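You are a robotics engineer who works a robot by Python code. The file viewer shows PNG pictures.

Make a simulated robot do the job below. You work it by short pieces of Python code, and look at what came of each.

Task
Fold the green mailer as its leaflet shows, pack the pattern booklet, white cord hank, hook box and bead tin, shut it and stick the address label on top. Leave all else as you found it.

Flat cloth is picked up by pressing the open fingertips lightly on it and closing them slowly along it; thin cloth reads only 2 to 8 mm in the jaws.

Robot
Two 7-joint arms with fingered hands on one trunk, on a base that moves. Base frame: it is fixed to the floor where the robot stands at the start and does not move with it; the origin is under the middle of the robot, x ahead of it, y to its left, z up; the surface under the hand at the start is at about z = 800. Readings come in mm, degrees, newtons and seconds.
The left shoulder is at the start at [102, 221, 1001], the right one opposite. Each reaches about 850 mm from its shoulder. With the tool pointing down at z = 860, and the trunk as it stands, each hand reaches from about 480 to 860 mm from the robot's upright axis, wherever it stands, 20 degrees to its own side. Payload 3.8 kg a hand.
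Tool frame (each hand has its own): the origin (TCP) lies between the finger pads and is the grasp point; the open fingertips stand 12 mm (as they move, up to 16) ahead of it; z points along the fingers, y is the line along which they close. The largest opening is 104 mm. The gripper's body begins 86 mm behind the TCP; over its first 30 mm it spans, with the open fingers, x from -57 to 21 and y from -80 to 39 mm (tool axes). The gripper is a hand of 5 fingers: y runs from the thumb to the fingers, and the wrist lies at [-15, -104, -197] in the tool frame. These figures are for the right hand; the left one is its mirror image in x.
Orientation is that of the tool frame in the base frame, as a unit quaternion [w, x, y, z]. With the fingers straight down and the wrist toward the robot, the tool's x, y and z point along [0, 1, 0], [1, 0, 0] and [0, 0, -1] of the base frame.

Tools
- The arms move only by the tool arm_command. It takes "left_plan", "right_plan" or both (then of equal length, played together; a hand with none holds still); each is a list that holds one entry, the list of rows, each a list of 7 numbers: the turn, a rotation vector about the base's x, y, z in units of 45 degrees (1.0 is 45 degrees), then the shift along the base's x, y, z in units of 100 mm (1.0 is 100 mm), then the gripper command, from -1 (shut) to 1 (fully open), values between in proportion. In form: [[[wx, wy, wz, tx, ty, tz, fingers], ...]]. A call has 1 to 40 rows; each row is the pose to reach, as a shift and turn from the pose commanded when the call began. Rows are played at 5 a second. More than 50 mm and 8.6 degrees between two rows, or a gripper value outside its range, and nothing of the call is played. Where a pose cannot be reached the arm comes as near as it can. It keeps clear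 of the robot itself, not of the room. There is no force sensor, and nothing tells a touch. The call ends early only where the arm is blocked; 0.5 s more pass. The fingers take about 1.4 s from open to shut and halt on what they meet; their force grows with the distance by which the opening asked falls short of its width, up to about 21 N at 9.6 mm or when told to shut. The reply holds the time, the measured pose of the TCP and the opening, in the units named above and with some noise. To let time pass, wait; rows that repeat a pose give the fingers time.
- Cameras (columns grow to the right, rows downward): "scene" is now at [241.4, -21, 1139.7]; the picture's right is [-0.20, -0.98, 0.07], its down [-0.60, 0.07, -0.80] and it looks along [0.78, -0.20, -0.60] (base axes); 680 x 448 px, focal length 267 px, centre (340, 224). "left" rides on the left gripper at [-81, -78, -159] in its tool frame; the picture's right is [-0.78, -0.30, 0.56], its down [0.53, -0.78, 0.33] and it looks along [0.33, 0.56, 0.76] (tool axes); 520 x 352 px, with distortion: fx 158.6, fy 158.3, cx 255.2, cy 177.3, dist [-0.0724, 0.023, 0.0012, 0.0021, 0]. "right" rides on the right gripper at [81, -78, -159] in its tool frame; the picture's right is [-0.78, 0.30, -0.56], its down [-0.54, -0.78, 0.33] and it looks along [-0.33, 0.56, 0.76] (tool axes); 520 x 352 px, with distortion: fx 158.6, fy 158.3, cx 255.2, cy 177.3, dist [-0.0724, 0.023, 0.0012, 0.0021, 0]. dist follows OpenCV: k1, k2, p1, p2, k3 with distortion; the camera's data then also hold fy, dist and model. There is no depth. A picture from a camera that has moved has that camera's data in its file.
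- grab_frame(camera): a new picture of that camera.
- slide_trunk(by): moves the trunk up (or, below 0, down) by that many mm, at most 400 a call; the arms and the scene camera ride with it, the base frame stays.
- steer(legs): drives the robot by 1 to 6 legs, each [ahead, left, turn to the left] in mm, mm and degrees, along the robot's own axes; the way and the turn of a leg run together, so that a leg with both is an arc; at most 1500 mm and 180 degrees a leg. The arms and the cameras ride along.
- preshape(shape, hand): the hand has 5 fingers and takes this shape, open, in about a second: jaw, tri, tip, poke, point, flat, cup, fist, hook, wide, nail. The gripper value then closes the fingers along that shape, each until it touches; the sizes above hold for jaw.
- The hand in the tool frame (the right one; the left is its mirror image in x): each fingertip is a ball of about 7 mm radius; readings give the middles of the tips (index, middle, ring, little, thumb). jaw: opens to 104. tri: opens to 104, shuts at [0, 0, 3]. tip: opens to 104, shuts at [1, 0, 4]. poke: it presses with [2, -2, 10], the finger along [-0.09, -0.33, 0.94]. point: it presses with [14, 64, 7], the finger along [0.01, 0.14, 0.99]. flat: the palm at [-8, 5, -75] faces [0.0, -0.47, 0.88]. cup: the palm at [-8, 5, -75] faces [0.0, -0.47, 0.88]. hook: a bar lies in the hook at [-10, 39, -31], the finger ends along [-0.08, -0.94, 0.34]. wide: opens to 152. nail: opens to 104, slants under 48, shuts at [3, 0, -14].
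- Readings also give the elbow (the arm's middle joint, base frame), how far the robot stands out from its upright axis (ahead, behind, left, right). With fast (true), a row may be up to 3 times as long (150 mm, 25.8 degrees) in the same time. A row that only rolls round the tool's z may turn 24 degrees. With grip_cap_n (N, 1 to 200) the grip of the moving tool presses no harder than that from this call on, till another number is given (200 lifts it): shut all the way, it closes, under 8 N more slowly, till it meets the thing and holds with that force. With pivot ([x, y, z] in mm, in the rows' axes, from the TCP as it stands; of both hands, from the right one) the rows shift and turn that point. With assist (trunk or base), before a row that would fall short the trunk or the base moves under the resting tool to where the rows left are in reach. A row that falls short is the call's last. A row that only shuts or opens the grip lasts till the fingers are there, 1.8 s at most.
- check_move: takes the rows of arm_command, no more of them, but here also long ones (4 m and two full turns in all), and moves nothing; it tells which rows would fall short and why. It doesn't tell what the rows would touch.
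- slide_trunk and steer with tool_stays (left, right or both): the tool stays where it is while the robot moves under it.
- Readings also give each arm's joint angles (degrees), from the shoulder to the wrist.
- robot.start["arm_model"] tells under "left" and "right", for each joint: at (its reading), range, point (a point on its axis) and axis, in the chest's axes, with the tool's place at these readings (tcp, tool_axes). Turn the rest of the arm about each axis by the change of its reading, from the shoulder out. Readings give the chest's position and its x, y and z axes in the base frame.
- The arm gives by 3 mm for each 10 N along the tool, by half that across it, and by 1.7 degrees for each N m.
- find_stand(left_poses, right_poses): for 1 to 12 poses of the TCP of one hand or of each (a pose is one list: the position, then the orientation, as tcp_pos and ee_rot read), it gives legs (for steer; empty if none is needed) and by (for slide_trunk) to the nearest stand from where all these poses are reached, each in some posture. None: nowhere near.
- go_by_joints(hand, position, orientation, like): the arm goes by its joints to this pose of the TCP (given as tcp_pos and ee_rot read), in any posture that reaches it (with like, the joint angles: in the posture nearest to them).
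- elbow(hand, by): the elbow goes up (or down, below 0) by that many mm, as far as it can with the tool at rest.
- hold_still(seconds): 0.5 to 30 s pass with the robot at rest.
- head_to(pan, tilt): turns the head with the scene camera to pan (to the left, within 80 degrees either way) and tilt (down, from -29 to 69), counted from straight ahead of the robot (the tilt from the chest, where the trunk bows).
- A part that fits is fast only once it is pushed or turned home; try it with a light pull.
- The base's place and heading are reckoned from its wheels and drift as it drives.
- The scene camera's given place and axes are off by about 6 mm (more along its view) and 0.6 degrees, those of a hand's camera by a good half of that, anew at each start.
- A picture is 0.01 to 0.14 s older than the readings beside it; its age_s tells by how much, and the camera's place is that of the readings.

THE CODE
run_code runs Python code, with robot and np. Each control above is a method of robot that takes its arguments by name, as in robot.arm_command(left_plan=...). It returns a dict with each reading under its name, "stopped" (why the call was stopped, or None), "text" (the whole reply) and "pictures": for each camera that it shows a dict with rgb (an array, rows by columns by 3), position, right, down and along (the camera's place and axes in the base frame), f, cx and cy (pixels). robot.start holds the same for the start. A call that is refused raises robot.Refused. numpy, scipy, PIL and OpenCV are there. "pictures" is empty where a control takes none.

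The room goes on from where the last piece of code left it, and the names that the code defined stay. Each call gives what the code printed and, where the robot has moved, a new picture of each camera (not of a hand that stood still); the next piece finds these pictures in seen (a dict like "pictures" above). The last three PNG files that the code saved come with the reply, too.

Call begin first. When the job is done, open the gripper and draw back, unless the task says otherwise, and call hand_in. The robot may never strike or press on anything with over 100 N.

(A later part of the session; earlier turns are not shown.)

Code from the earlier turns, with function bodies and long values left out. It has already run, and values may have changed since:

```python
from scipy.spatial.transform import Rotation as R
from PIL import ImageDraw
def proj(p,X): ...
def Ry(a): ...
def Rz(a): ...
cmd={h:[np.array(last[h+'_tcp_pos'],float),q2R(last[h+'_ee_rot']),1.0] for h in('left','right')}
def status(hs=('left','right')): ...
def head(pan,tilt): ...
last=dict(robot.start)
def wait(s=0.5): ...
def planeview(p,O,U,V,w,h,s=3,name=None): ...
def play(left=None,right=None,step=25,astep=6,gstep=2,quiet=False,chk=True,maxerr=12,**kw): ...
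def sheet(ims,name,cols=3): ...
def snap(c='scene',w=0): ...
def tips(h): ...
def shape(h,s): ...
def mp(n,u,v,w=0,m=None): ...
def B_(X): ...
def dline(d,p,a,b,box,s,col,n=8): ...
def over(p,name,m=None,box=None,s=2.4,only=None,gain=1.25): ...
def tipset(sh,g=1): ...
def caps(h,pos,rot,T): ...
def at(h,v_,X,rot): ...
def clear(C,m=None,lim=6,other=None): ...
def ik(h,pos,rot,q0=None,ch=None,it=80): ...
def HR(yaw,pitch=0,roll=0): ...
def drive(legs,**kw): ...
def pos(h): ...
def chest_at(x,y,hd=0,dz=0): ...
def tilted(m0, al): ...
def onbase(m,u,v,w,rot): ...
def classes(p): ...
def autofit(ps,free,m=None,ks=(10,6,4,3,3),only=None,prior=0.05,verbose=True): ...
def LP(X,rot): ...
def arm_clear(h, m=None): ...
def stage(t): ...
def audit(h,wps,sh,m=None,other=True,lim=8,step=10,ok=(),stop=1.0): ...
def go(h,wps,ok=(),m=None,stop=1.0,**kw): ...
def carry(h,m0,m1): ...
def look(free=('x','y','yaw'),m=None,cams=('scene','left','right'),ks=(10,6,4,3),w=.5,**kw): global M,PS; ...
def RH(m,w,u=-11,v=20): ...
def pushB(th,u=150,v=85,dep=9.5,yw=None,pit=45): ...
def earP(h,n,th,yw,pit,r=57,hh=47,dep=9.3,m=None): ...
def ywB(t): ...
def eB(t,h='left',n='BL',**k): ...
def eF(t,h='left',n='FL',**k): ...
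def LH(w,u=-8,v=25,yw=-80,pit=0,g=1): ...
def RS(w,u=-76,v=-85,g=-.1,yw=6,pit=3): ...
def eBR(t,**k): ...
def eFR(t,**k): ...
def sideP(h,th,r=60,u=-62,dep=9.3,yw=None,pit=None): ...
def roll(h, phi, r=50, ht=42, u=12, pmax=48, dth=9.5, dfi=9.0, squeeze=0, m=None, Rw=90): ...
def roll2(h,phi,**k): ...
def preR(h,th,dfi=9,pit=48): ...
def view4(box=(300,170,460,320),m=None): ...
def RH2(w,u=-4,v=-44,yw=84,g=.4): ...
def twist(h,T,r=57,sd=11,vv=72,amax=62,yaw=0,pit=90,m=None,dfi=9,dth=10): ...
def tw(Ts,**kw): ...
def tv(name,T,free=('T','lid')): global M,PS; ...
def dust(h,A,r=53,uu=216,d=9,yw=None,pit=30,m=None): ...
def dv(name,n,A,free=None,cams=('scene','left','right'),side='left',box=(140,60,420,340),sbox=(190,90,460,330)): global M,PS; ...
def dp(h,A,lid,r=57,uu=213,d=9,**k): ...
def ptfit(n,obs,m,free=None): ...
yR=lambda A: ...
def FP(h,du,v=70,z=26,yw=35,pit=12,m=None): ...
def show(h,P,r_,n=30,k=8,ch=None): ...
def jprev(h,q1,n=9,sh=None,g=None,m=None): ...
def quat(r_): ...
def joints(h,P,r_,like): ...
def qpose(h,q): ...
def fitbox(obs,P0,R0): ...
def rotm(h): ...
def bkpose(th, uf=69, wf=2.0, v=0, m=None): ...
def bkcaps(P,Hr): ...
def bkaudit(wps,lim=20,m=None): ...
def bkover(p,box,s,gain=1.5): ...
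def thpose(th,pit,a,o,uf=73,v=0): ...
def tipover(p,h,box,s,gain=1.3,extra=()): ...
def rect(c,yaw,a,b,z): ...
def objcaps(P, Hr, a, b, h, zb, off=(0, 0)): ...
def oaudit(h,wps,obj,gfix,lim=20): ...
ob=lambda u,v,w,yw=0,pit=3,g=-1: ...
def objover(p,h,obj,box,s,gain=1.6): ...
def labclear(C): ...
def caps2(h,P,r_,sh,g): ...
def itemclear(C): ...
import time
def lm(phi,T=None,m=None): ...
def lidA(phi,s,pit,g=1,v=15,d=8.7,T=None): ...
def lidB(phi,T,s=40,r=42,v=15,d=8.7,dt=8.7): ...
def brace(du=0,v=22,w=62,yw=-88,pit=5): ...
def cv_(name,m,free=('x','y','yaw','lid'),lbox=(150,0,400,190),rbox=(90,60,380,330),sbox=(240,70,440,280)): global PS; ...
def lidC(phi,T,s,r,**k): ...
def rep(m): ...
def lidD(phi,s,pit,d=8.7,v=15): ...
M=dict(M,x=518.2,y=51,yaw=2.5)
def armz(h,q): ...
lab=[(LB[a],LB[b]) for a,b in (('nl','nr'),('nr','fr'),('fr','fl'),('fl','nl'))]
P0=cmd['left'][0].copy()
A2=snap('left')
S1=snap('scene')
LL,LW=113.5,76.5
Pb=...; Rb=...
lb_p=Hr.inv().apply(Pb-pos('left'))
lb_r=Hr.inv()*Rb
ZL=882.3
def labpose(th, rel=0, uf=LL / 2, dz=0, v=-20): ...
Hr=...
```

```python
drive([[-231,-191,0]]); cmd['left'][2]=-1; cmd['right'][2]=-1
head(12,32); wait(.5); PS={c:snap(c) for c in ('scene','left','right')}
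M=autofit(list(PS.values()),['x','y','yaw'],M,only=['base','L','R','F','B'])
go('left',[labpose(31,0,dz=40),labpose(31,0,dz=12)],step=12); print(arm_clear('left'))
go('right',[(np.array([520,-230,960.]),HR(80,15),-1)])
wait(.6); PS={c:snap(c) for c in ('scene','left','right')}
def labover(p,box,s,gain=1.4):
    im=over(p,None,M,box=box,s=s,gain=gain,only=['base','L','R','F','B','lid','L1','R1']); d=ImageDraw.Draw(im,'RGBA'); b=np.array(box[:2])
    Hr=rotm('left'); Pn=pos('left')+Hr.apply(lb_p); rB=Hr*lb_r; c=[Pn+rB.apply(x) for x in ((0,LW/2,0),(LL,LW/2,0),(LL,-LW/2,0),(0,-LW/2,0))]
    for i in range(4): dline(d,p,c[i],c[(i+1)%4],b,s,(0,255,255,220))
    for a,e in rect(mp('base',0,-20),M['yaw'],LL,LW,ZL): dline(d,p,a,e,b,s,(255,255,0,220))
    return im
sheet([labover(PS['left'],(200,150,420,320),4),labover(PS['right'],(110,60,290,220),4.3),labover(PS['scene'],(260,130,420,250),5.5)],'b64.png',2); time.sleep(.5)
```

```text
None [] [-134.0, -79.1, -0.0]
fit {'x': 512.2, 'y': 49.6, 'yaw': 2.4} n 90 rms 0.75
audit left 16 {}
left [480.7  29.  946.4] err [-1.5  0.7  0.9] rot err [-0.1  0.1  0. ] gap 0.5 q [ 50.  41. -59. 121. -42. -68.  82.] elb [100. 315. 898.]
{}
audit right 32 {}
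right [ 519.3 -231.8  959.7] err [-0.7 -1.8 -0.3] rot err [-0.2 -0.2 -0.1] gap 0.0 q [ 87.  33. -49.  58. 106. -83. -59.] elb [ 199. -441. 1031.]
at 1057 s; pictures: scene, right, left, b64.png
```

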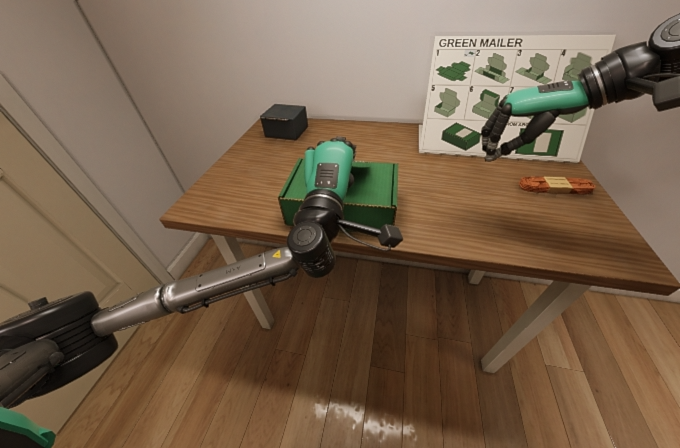

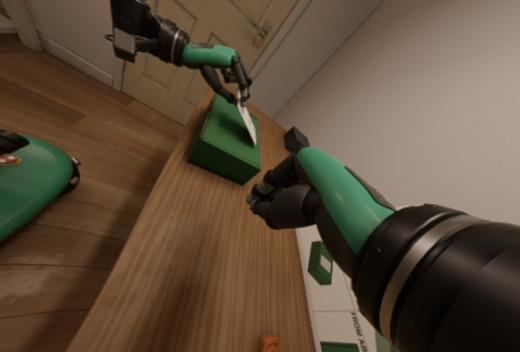

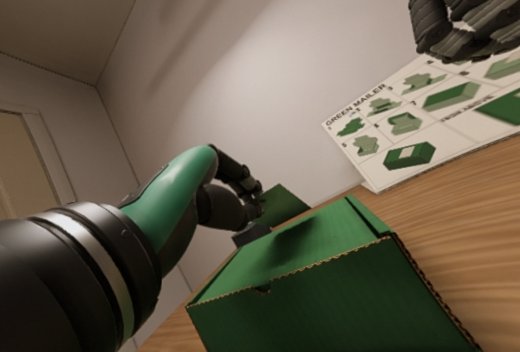

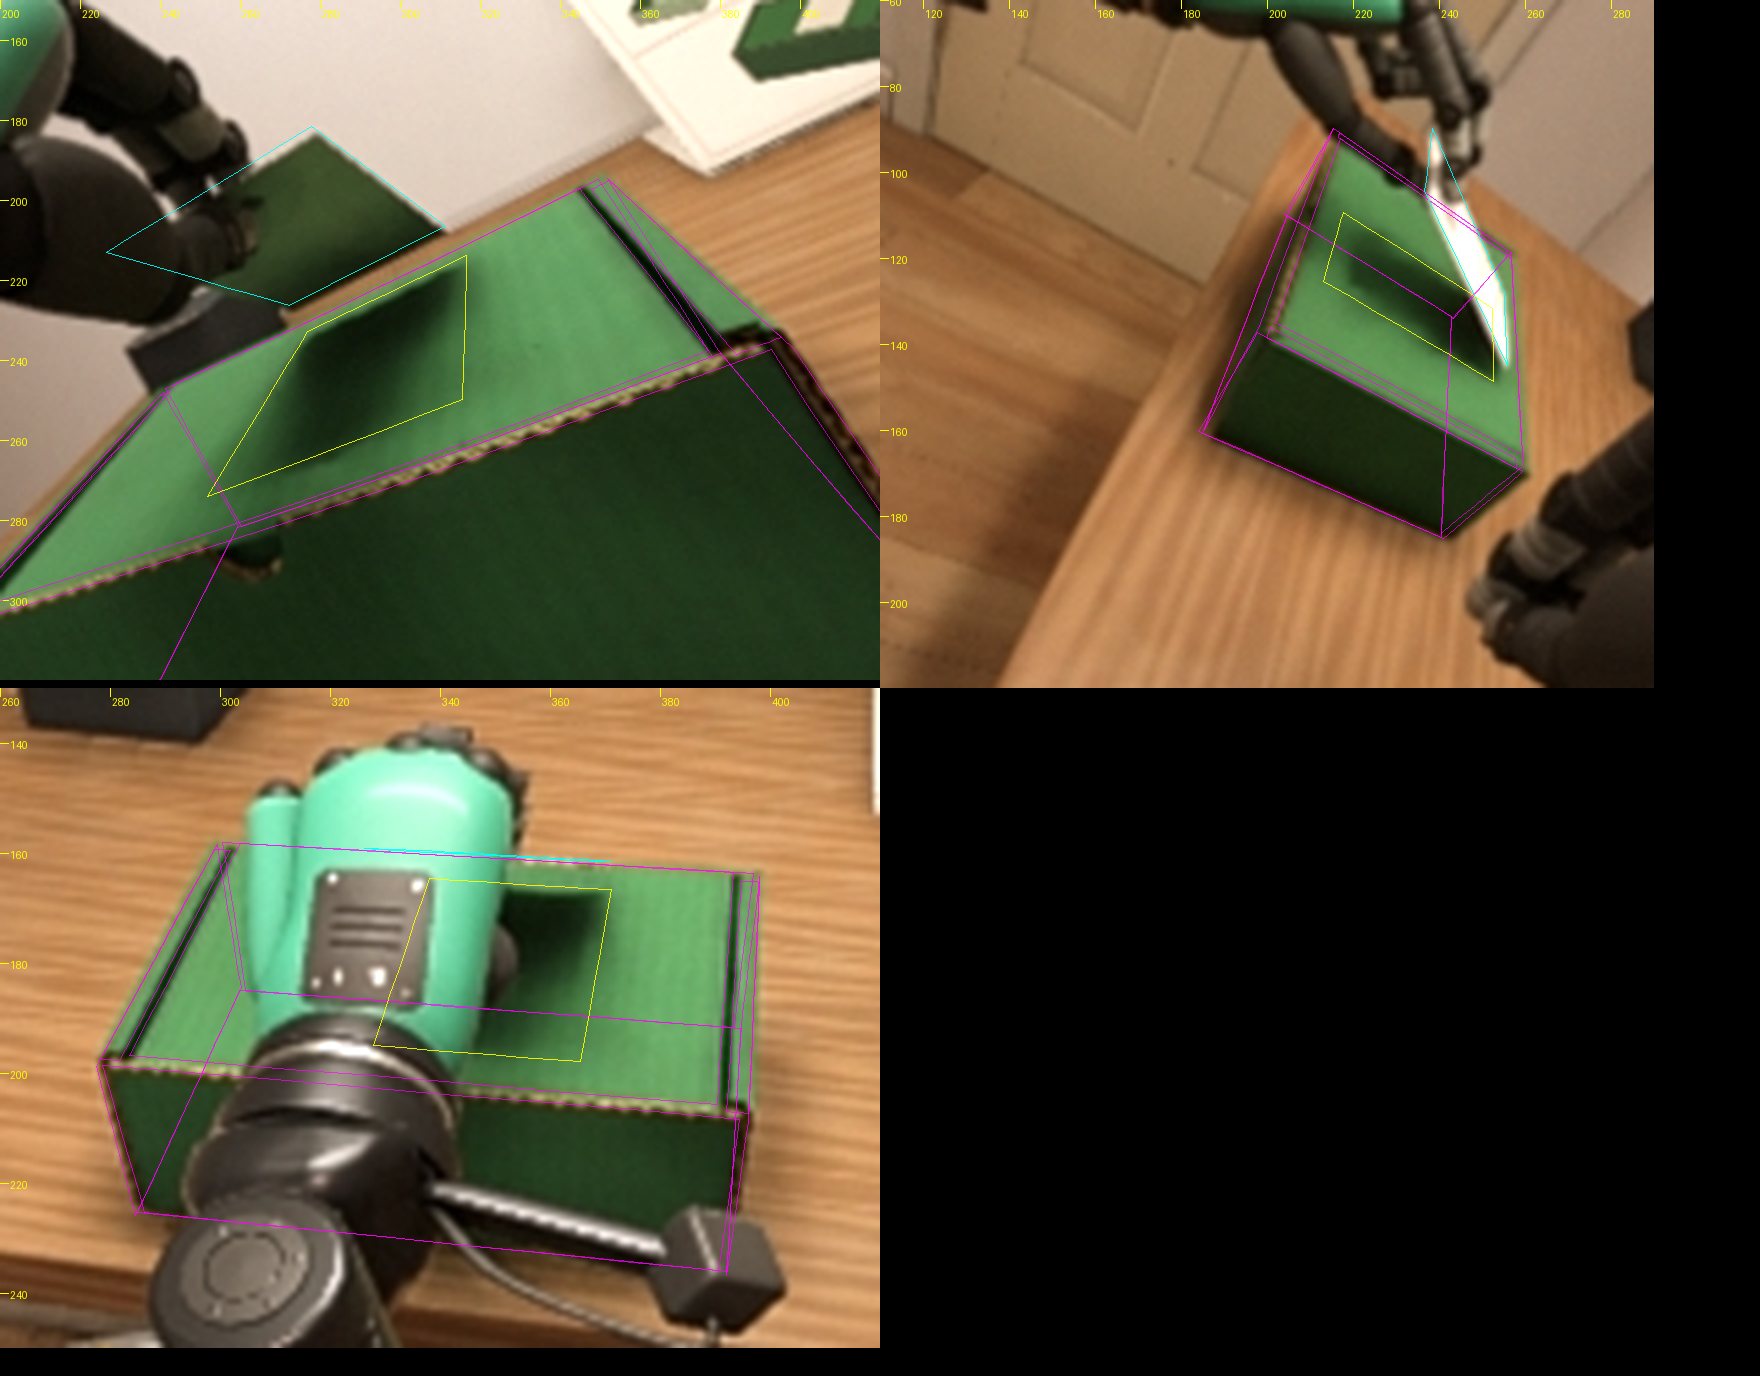

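```python
uf=LL/2+2
play(left=[labpose(31,0,uf,dz=3),labpose(31,0,uf,dz=-.5)],step=4,grip_cap_n=6)
seq=[labpose(th,rel,uf) for th,rel in ((26,6),(21,12),(16,19),(13.5,23))]
audit('left',seq,'tri',lim=12)
play(left=seq,step=4,astep=3); wait(.6); print(last['left_fingertips'],tips('left')[4])
PS={c:snap(c) for c in ('scene','left','right')}
def tgt(p,box,s,gain=1.4):
    im=over(p,None,0,box=box,s=s,gain=gain); d=ImageDraw.Draw(im,'RGBA'); b=np.array(box[:2])
    for a,e in rect(mp('base',0,-20),M['yaw'],LL,LW,ZL): dline(d,p,a,e,b,s,(255,0,255,220))
    return im
sheet([tgt(PS['left'],(210,150,350,250),5),tgt(PS['right'],(185,80,275,170),6),tgt(PS['scene'],(310,140,400,215),7)],'b65.png',3); time.sleep(.5)
```

```text
left [483.7  28.3 934.5] err [-0.5 -0.1  1.5] rot err [-0.1  0.2  0.1] gap 0.8 q [ 49.  40. -59. 119. -44. -67.  84.] elb [ 94. 313. 896.]
audit left 4 {'lid': (('thumb2', 8.1), 3)}
left [472.5  28.6 908. ] err [-0.5  0.7  2.1] rot err [-0.2 -0.1 -0. ] gap 0.2 q [ 48.  41. -60. 121. -39. -69.  82.] elb [ 94. 318. 895.]
[[-8.2, 5.5, 3.6], [8.7, 5.3, 3.2], [24.6, -5.1, -64.9], [37.2, -4.7, -69.8], [-1.0, -7.2, 2.9]] [471.   27.4 900.3]
at 1062 s; pictures: scene, left
```

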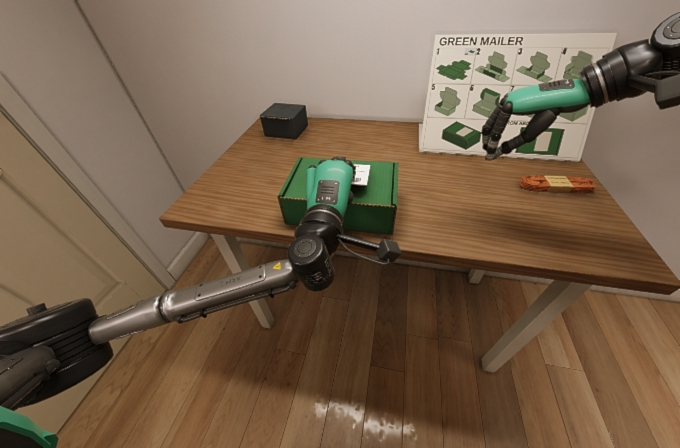

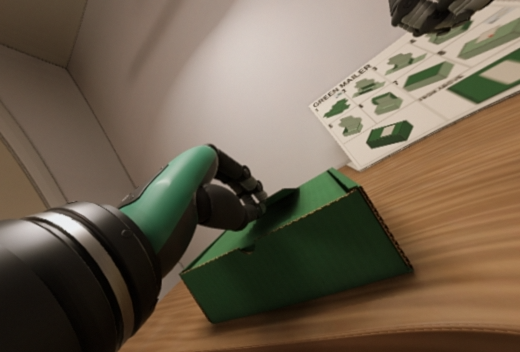

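View /workdir/runs/start0/b65.png

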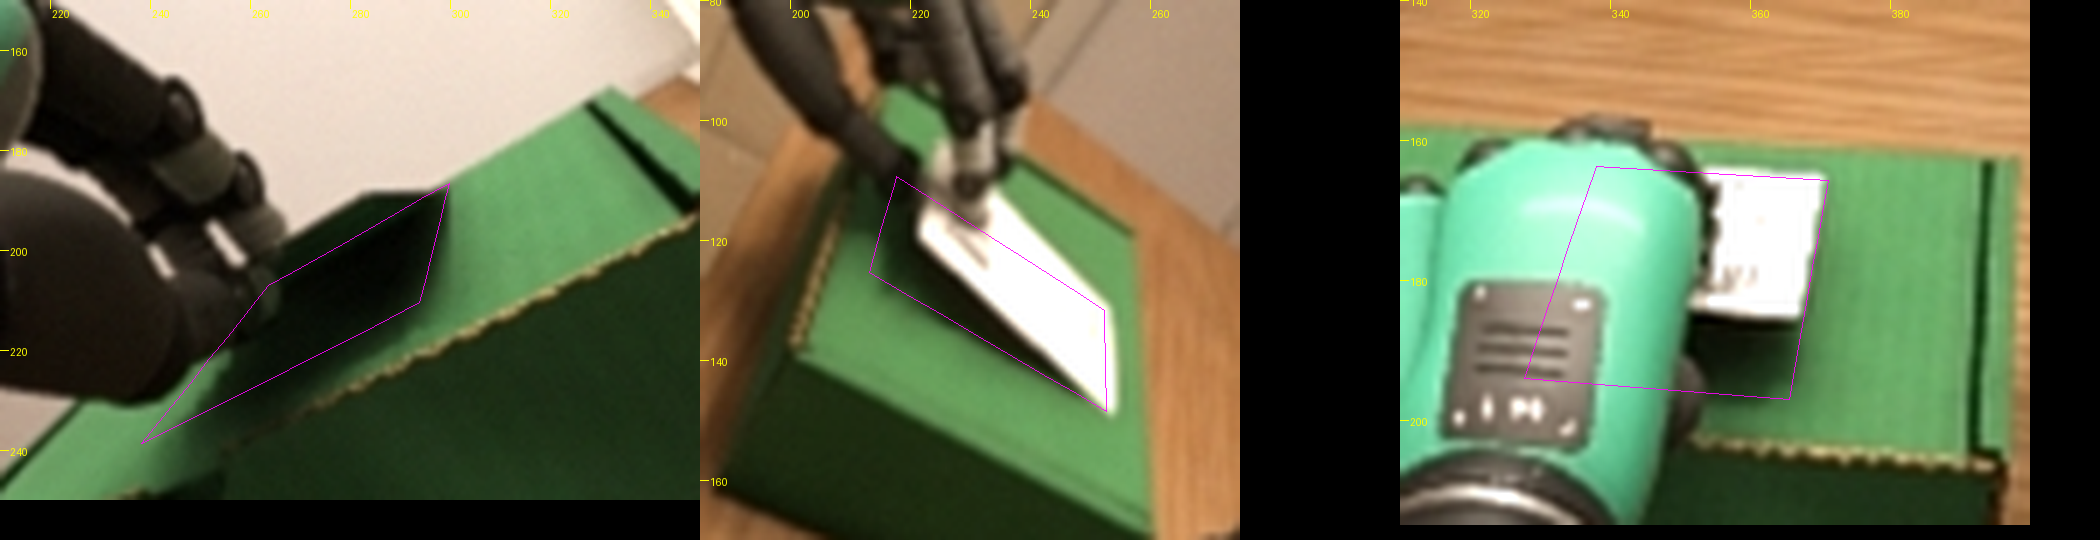

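```python
P,Hr,_=cmd['left']; th0=P+Hr.apply([0,-7,2.8]); eu=Rz(M['yaw']).apply([1,0,0]); p0=np.degrees(np.arcsin(Hr.apply([0,1,0])[2])); print(p0,th0)
def thw(du,dz,pit,o):
    r_=R.from_rotvec(np.radians(p0-pit)*Rz(M['yaw']).apply([0,1,0]))*Hr; return (th0+du*eu+[0,0,dz]-r_.apply([0,-o,2.8]),r_,(o-7)/26.3-1)
seq=[thw(-2,-4,p0,14),thw(-2,-4,p0,14),thw(-6,-5,45,19),thw(-12,-5.5,36,21),thw(-22,-5.5,34,21),thw(-32,-4,34,21)]
audit('left',seq,'tri',lim=8)
play(left=seq[:2]); B1=snap('right',.5)
play(left=seq[2:],step=4,astep=4); B2=snap('right',.6)
play(left=[thw(-45,40,34,21),thw(-60,90,25,21)]); wait(.6)
PS={c:snap(c) for c in ('scene','left','right')}
sheet([tgt(B1,(185,80,275,170),6),tgt(B2,(185,80,275,170),6),tgt(PS['left'],(230,170,380,310),3.9)],'b66.png',3); time.sleep(.5)
```

```text
56.63536297324705 [471.5  27.8 898.5]
audit left 10 {'lid': (('thumb2', 2.6), 6), 'T': (('thumb2', 4.0), 8), 'F': (('thumb2', 5.2), 9)}
left [473.7  28.  908.1] err [-1.1 -0.1  0.3] rot err [-0.2 -0.1 -0. ] gap 6.3 q [ 48.  41. -60. 121. -39. -69.  82.] elb [ 93. 317. 895.]
left [453.6  27.2 910.7] err [-1.7 -0.3  2.1] rot err [ 0.1 -0.3  0.1] gap 27.0 q [ 55.  40. -54. 125.  -5. -81.  65.] elb [118. 308. 914.]
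left [ 428.9   23.2 1000.8] err [-0.4 -3.2  0.9] rot err [-0.   0.3  0. ] gap 27.1 q [  68.   33.  -44.  127.   16. -100.   54.] elb [166. 287. 948.]
at 1069 s; pictures: scene, left, b66.png
```

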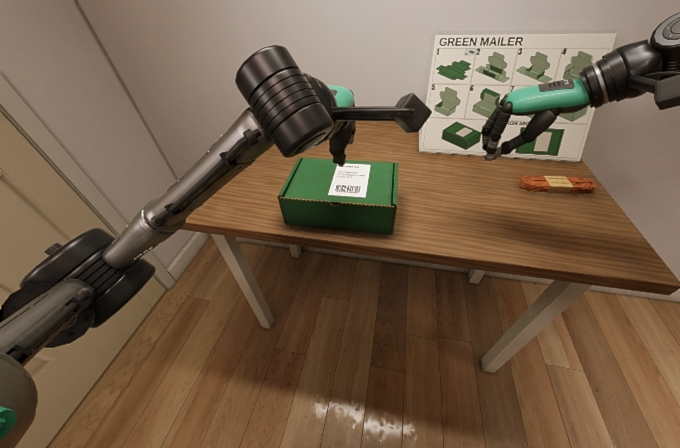

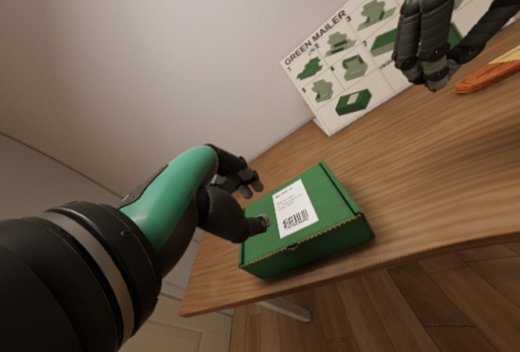

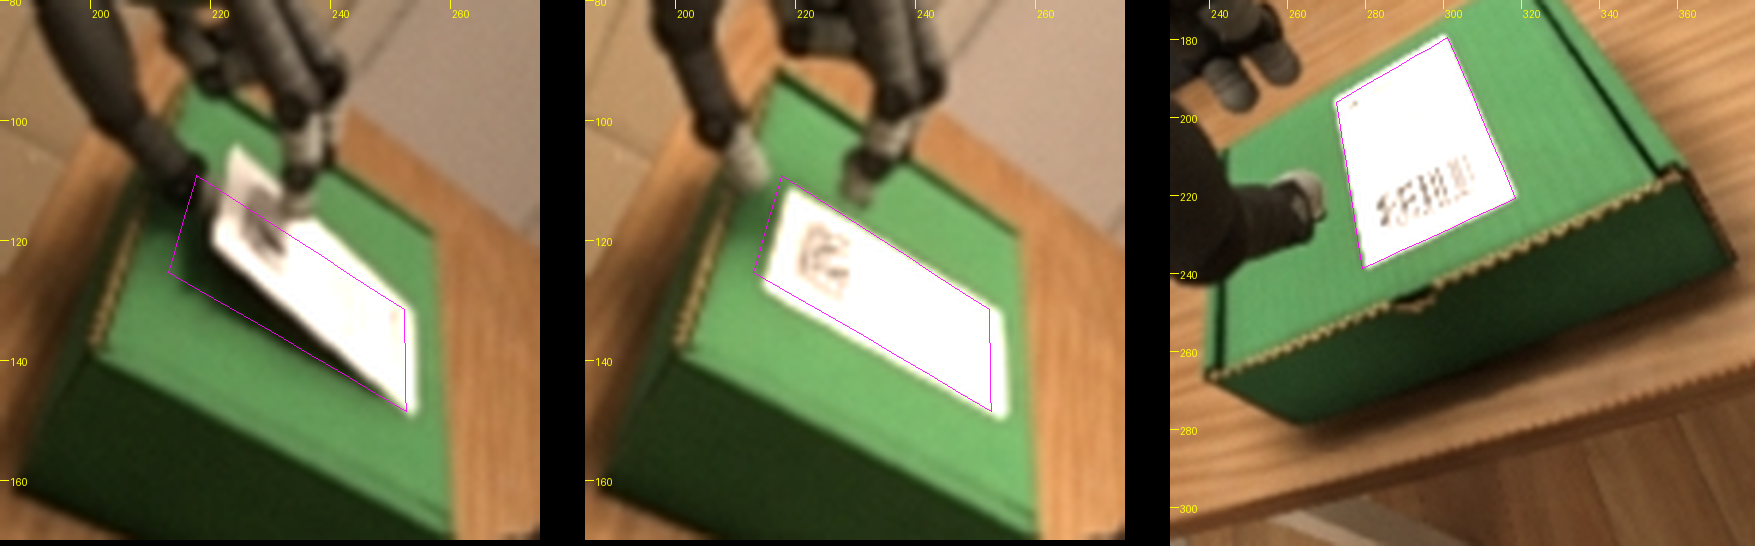

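View /workdir/runs/start0/b66.png

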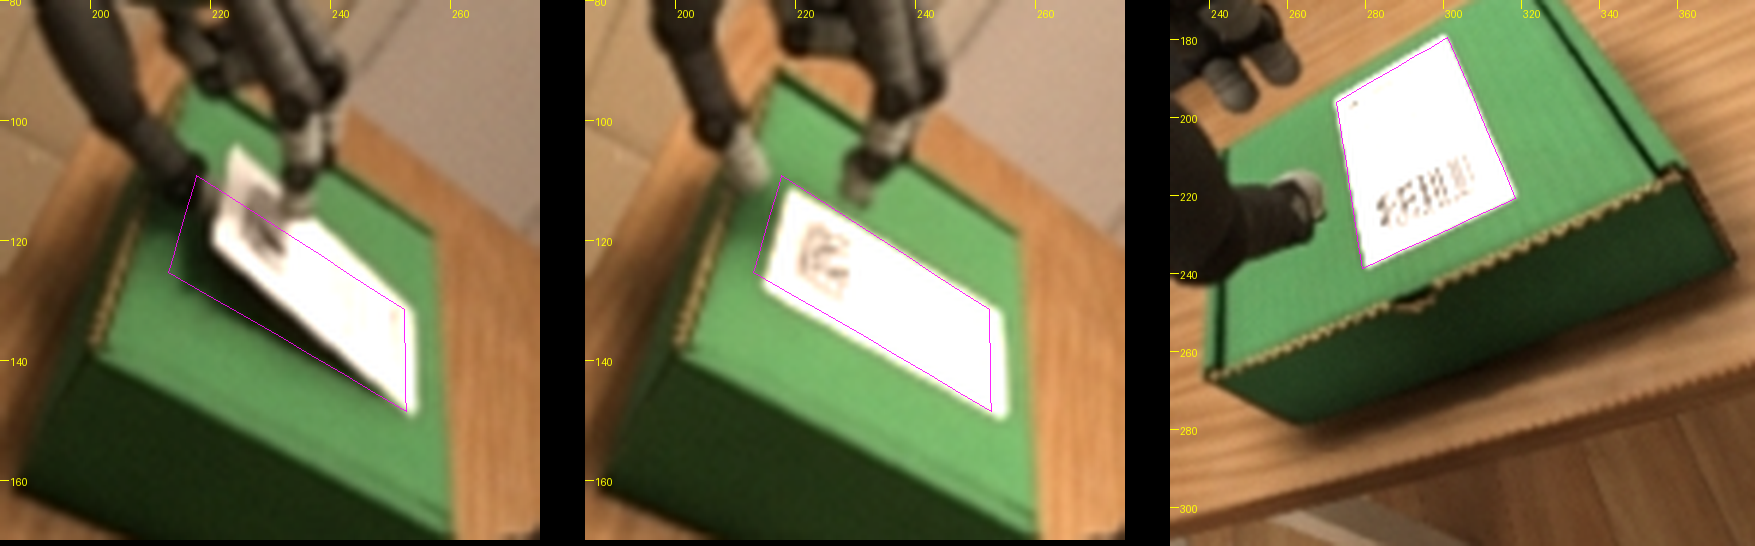

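```python
shape('left','poke'); print(last['left_fingertips'])
rp=HR(M['yaw']-12,6)
def pk(u,v,z): 
    X=mp('base',u,v); X[2]=z; return (at('left',[2,1,3.4],X,rp),rp,1.)
go('left',[pk(2,-20,930),pk(2,-20,897)],grip_cap_n=200)
def press(u,v,tgt=3.2,zmin=880):
    play(left=[pk(u,v,899)],quiet=True); e0=pos('left')[2]-cmd['left'][0][2]; z=891-e0
    while True:
        play(left=[pk(u,v,z)],step=3,quiet=True); ez=pos('left')[2]-cmd['left'][0][2]-e0
        if ez>=tgt or z<=zmin-e0: break
        z-=min(2.0,max(1.0,tgt-ez))
    wait(1.2); print((u,v),'tip z',tips('left')[0].round(1),'give',round(ez,1),'e0',round(e0,1)); play(left=[pk(u,v,901)],step=5,quiet=True)
press(2,-20)
A=snap('left',.5); S=snap('scene'); B1=snap('right')
sheet([tgt(A,(200,110,360,270),4.5,1.1),tgt(B1,(185,80,275,170),8,1.1)],'b67.png',2); time.sleep(.5)
```

```text
left poke 0.0 [[-1.8, 7.0, 5.1], [9.3, -3.1, -42.0], [25.3, -7.1, -52.0], [39.0, -8.6, -56.2], [-9.8, -0.1, -38.7]]
[[-1.8, 7.0, 5.1], [9.3, -3.1, -42.0], [25.3, -7.1, -52.0], [39.0, -8.6, -56.2], [-9.8, -0.1, -38.7]]
audit left 15 {'lid': (('index2', 7.9), 14)}
left [514.3  32.7 900.5] err [0.3 0.8 0.2] rot err [-0.1  0.1  0.3] gap 0.0 q [ 68.  29. -43.  97.  35. -82.  33.] elb [174. 267. 944.]
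(2, -20) tip z [513.7  30.  887.3] give 3.8 e0 -0.6
at 1080 s; pictures: scene, left, b67.png
```

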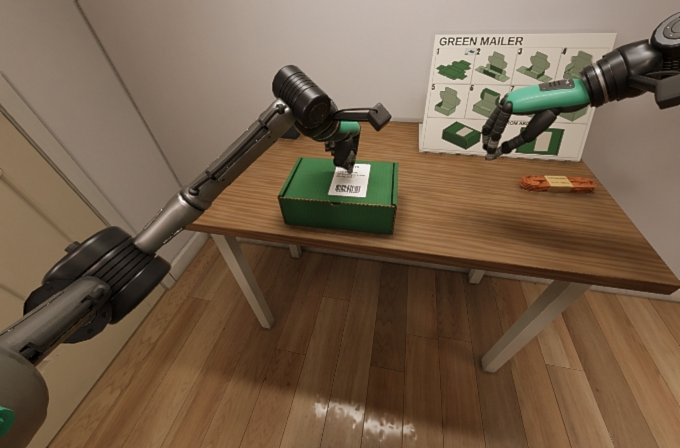

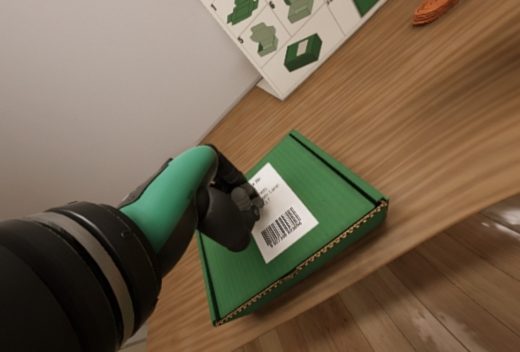

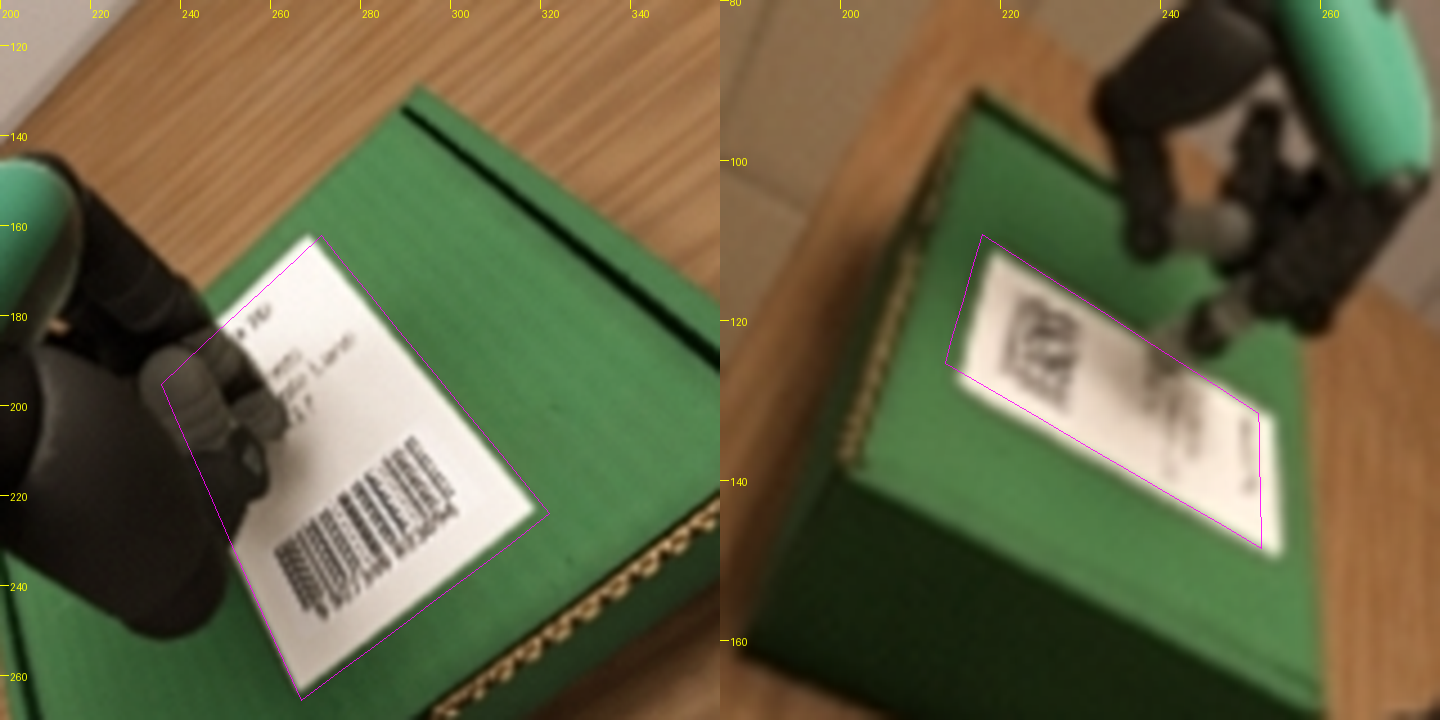

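```python
for u,v in ((44,5),(44,-20),(44,-44),(2,-45),(-40,-44),(-40,-20),(-40,5),(2,6)): press(u,v,tgt=2.8)
play(left=[pk(-20,40,960)]); wait(.6)
A=snap('left'); S=snap('scene')
def lidview(p,s=3.6): 
    O=mp('base',95,135); O[2]=881.5; r_=Rz(M['yaw']); return planeview(p,O,r_.apply([0,-1,0]),r_.apply([-1,0,0]),270,190,s=s)
V0=lidview(A); sheet([V0,lidview(S)],'b68.png',2); time.sleep(.5)
```

```text
(44, 5) tip z [551.8  57.  888.3] give 3.7 e0 0.8
(44, -20) tip z [556.1  31.2 888.9] give 3.8 e0 0.6
(44, -44) tip z [556.7   5.9 888.6] give 3.7 e0 0.3
(2, -45) tip z [514.8   2.5 887.8] give 2.9 e0 0.1
(-40, -44) tip z [472.8   3.6 885.5] give 3.1 e0 0.8
(-40, -20) tip z [470.4  28.1 885.9] give 3.4 e0 0.2
(-40, 5) tip z [471.2  51.9 885.3] give 4.0 e0 1.8
(2, 6) tip z [512.3  55.  887.9] give 3.5 e0 0.5
left [486.8  89.2 965.9] err [-2.7 -1.7  2.6] rot err [-0.2 -0.2  0.2] gap 0.0 q [ 70.  37. -36. 104.  44. -89.  30.] elb [162. 308. 965.]
at 1136 s; pictures: scene, left, b68.png
```

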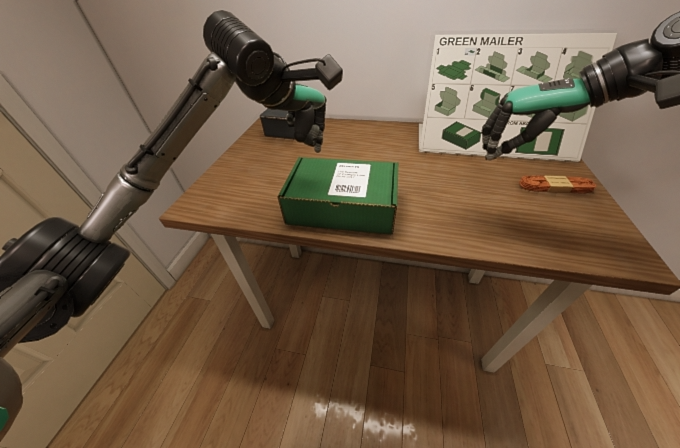

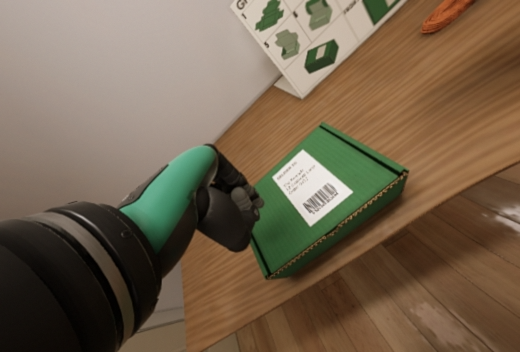

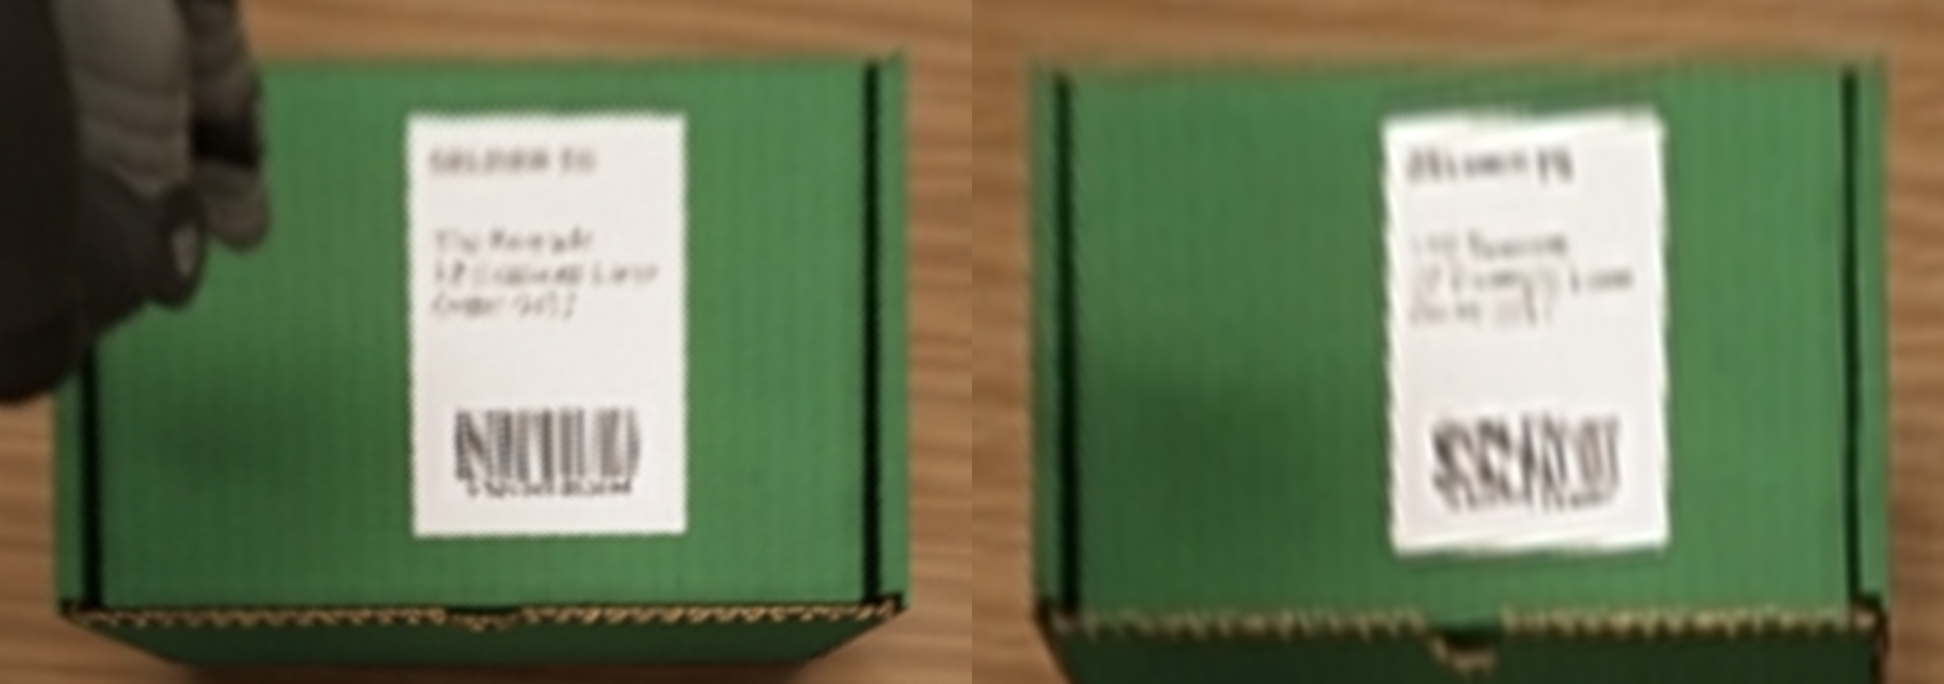

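```python
play(left=[pk(10,-20,905),pk(10,-20,893),pk(10,-20,886)],step=8); 
play(left=[pk(0,-20,885.6)],step=2); print(tips('left')[0])
play(left=[pk(0,-20,905),pk(-20,40,960)],step=10); wait(.8)
A=snap('left'); V1=lidview(A); sheet([V0,V1],'b69.png',2)
def labbox(im):
    a=np.array(im).astype(int); w=a.min(2)>150; g=(a[...,1]>a[...,0]+20)&(a[...,1]>a[...,2]+20)
    ys=np.where(w[:,420:670].mean(1)>.4)[0]; xs=np.where(w[130:520].mean(0)>.5)[0]; gy=np.where(g[:,720:840].mean(1)>.6)[0]; gx=np.where(g[150:550].mean(0)>.6)[0]
    return np.array([ys.min()-gy.min(),ys.max()-gy.min(),gx.max()-xs.max(),gy.min(),gx.max()])/3.6
print(labbox(V0),labbox(V1)); time.sleep(.5)
```

```text
left [523.   33.  890.6] err [1.  0.8 1.3] rot err [-0.2 -0.2  0.2] gap 0.0 q [ 68.  28. -43.  95.  34. -80.  32.] elb [173. 264. 943.]
left [512.6  31.7 890.2] err [ 0.6 -0.1  1.3] rot err [-0.1 -0.3  0.3] gap 0.0 q [ 67.  29. -43.  97.  34. -81.  33.] elb [170. 267. 939.]
[514.7  29.2 886.4]
left [489.7  89.1 963.9] err [ 0.2 -1.8  0.6] rot err [-0.3 -0.1  0.3] gap 0.0 q [ 70.  37. -36. 103.  44. -89.  30.] elb [158. 302. 970.]
[ 14.2 130.   60.3  18.1 250.3] [ 14.2 131.1  60.6  18.1 252.8]
at 1145 s; pictures: scene, b69.png
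```

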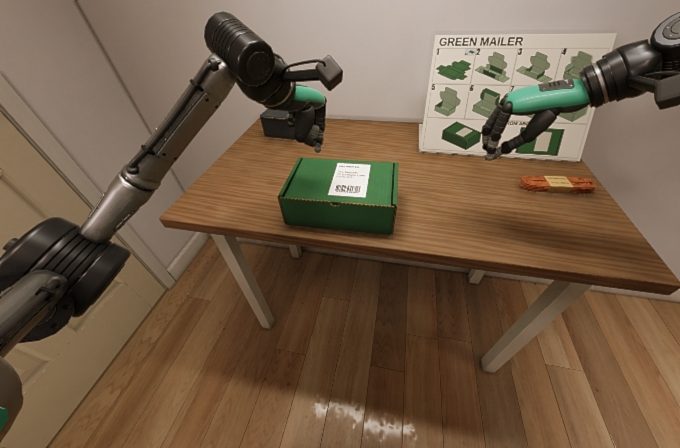

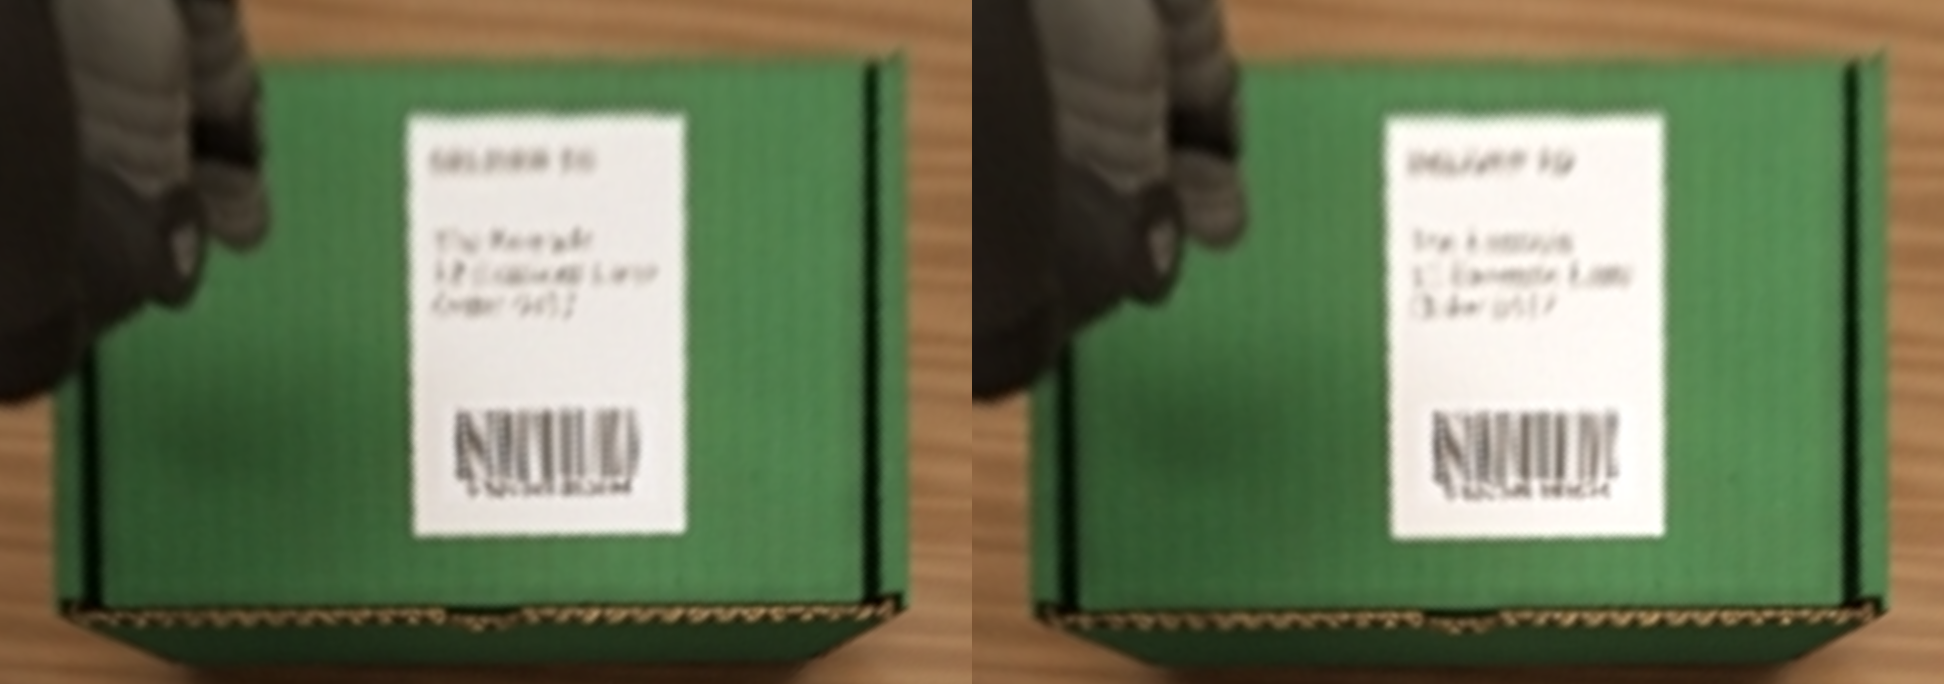

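```python
go('left',[(np.array([470,260,970.]),HR(-45,10),1)])
shape('left','jaw'); shape('right','jaw')
go('right',[(np.array([505,-215,880.]),HR(85,48),1)]); print(arm_clear('right'))
B0=snap('right',.6); wait(25); B1=snap('right')
c=proj(B1,mp('base',0,0,70)); bx=(int(c[0])-55,int(c[1])-50,int(c[0])+55,int(c[1])+50)
sheet([over(B0,None,0,box=bx,s=8,gain=1.3),over(B1,None,0,box=bx,s=8,gain=1.3)],'b70.png',2); print(B1['position']); time.sleep(.5)
```

```text
audit left 18 {}
left [468.2 260.1 970.1] err [-1.8  0.1  0.1] rot err [-0.2 -0.   0.1] gap 0.0 q [ 61.  53. -16.  85.  86. -84. -32.] elb [ 98. 375. 980.]
left jaw 95.9 [[-5.0, 57.4, 3.3], [10.5, 51.9, 4.4], [27.3, 50.7, 2.0], [44.8, 48.3, -14.3], [-0.2, -55.8, 3.5]]
right jaw 96.8 [[5.8, 58.0, 2.5], [-10.5, 57.5, 3.8], [-26.4, 57.4, 0.8], [-44.0, 55.3, -18.2], [-0.1, -55.6, 2.2]]
audit right 9 {}
right [ 505.  -216.1  877. ] err [ 0.  -1.1 -3. ] rot err [ 0.1 -0.1 -0.3] gap 102.0 q [ 66.  29. -34.  48. 128. -82. -87.] elb [ 170. -426.  945.]
{}
[ 407.6 -378.2  922.8]
at 1176 s; pictures: scene, right, left, b70.png
```

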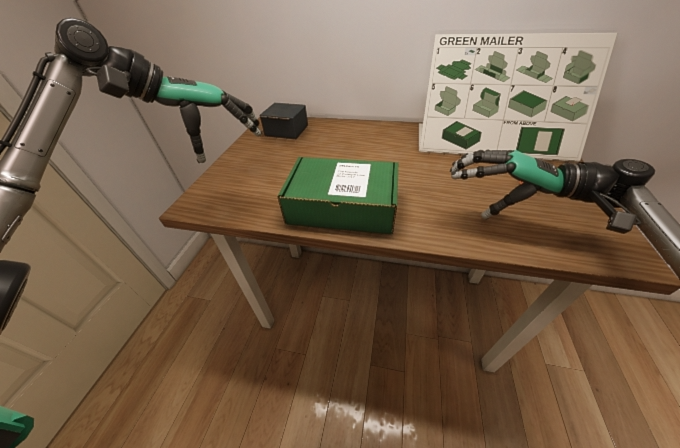

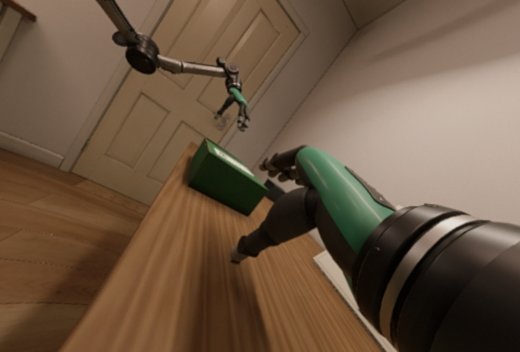

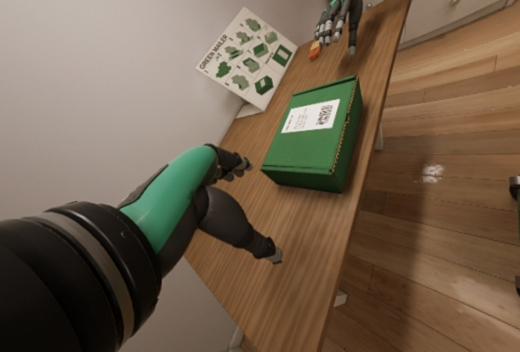

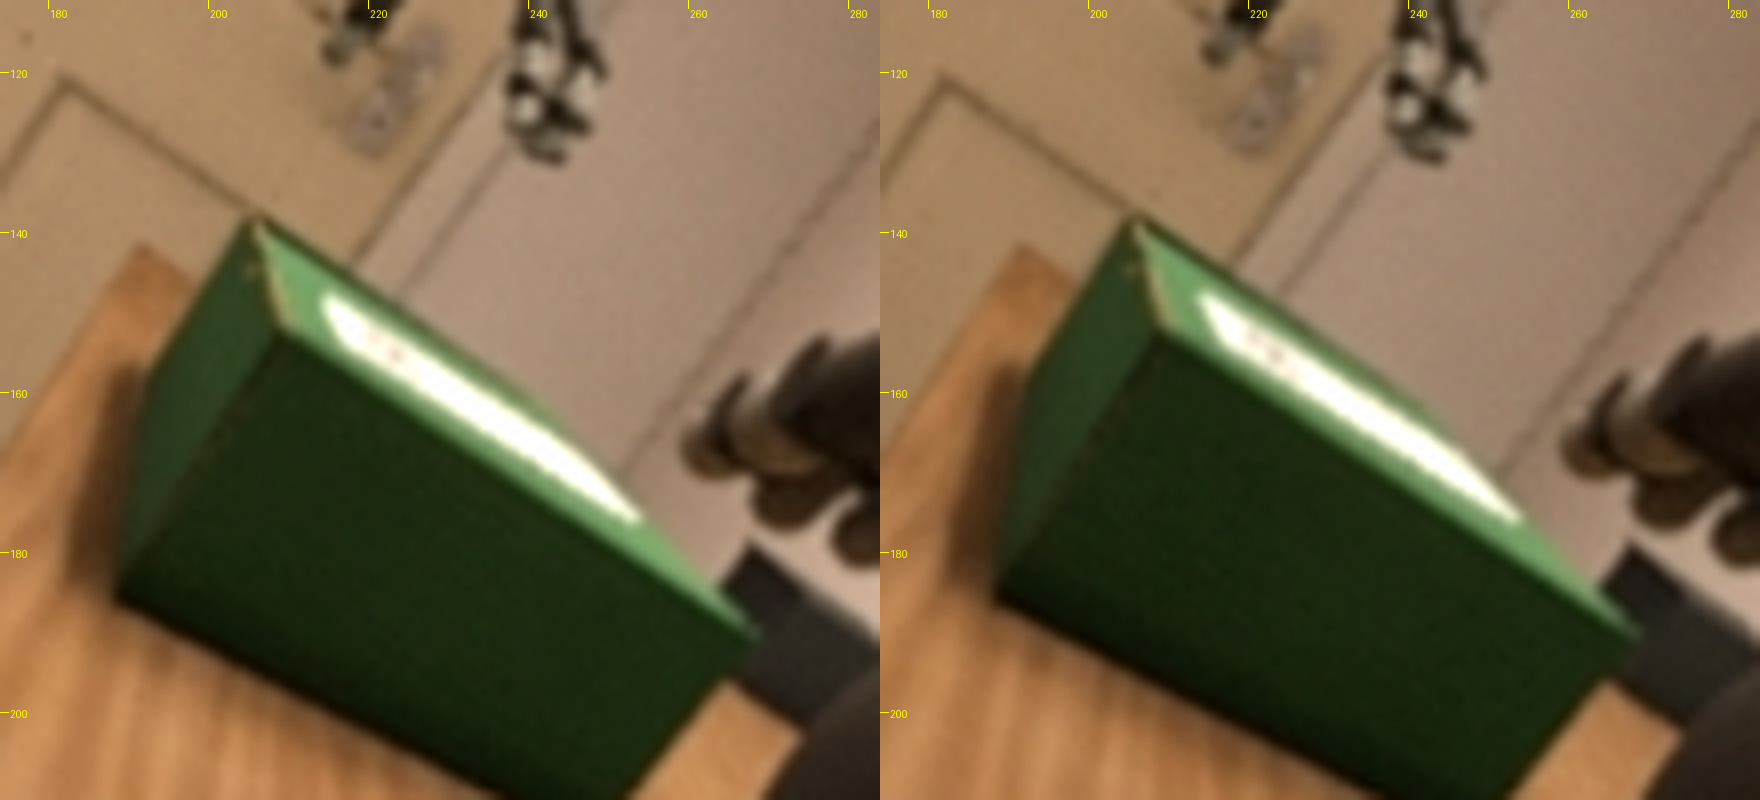

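```python
r=go('right',[(np.array([490,-240,930.]),HR(75,38),1),(np.array([450,-300,970.]),HR(50,20),1)])
status()
```

```text
audit right 15 {}
right [ 448.3 -298.6  971. ] err [-1.7  1.4  1. ] rot err [ 0.2 -0.2 -0.3] gap 102.0 q [ 66.  67. -40. 103. 102. -55. -24.] elb [  66. -558. 1019.]
left [467.7 260.6 970.1] err [-2.3  0.6  0.1] rot err [-0.2 -0.2  0.1] gap 104.0 q [ 61.  54. -15.  85.  86. -84. -32.] elb [ 96. 374. 981.]
right [ 448.3 -298.6  971. ] err [-1.7  1.4  1. ] rot err [ 0.2 -0.2 -0.3] gap 102.0 q [ 66.  67. -40. 103. 102. -55. -24.] elb [  66. -558. 1019.]
at 1178 s; pictures: scene, right
```

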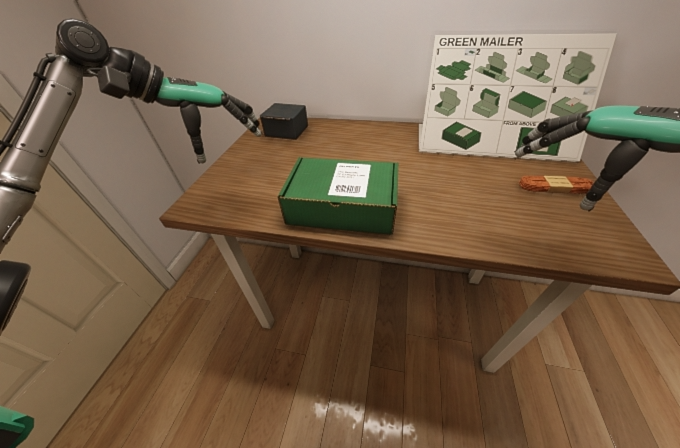

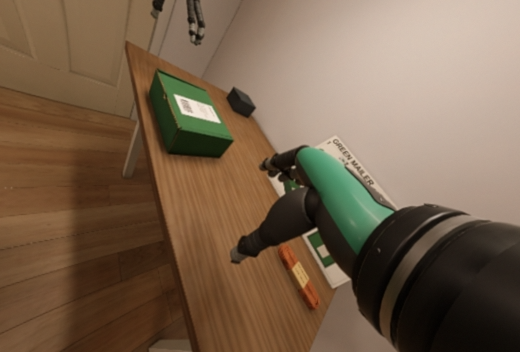

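Request:
hand_in()

```text
Handed in.
```

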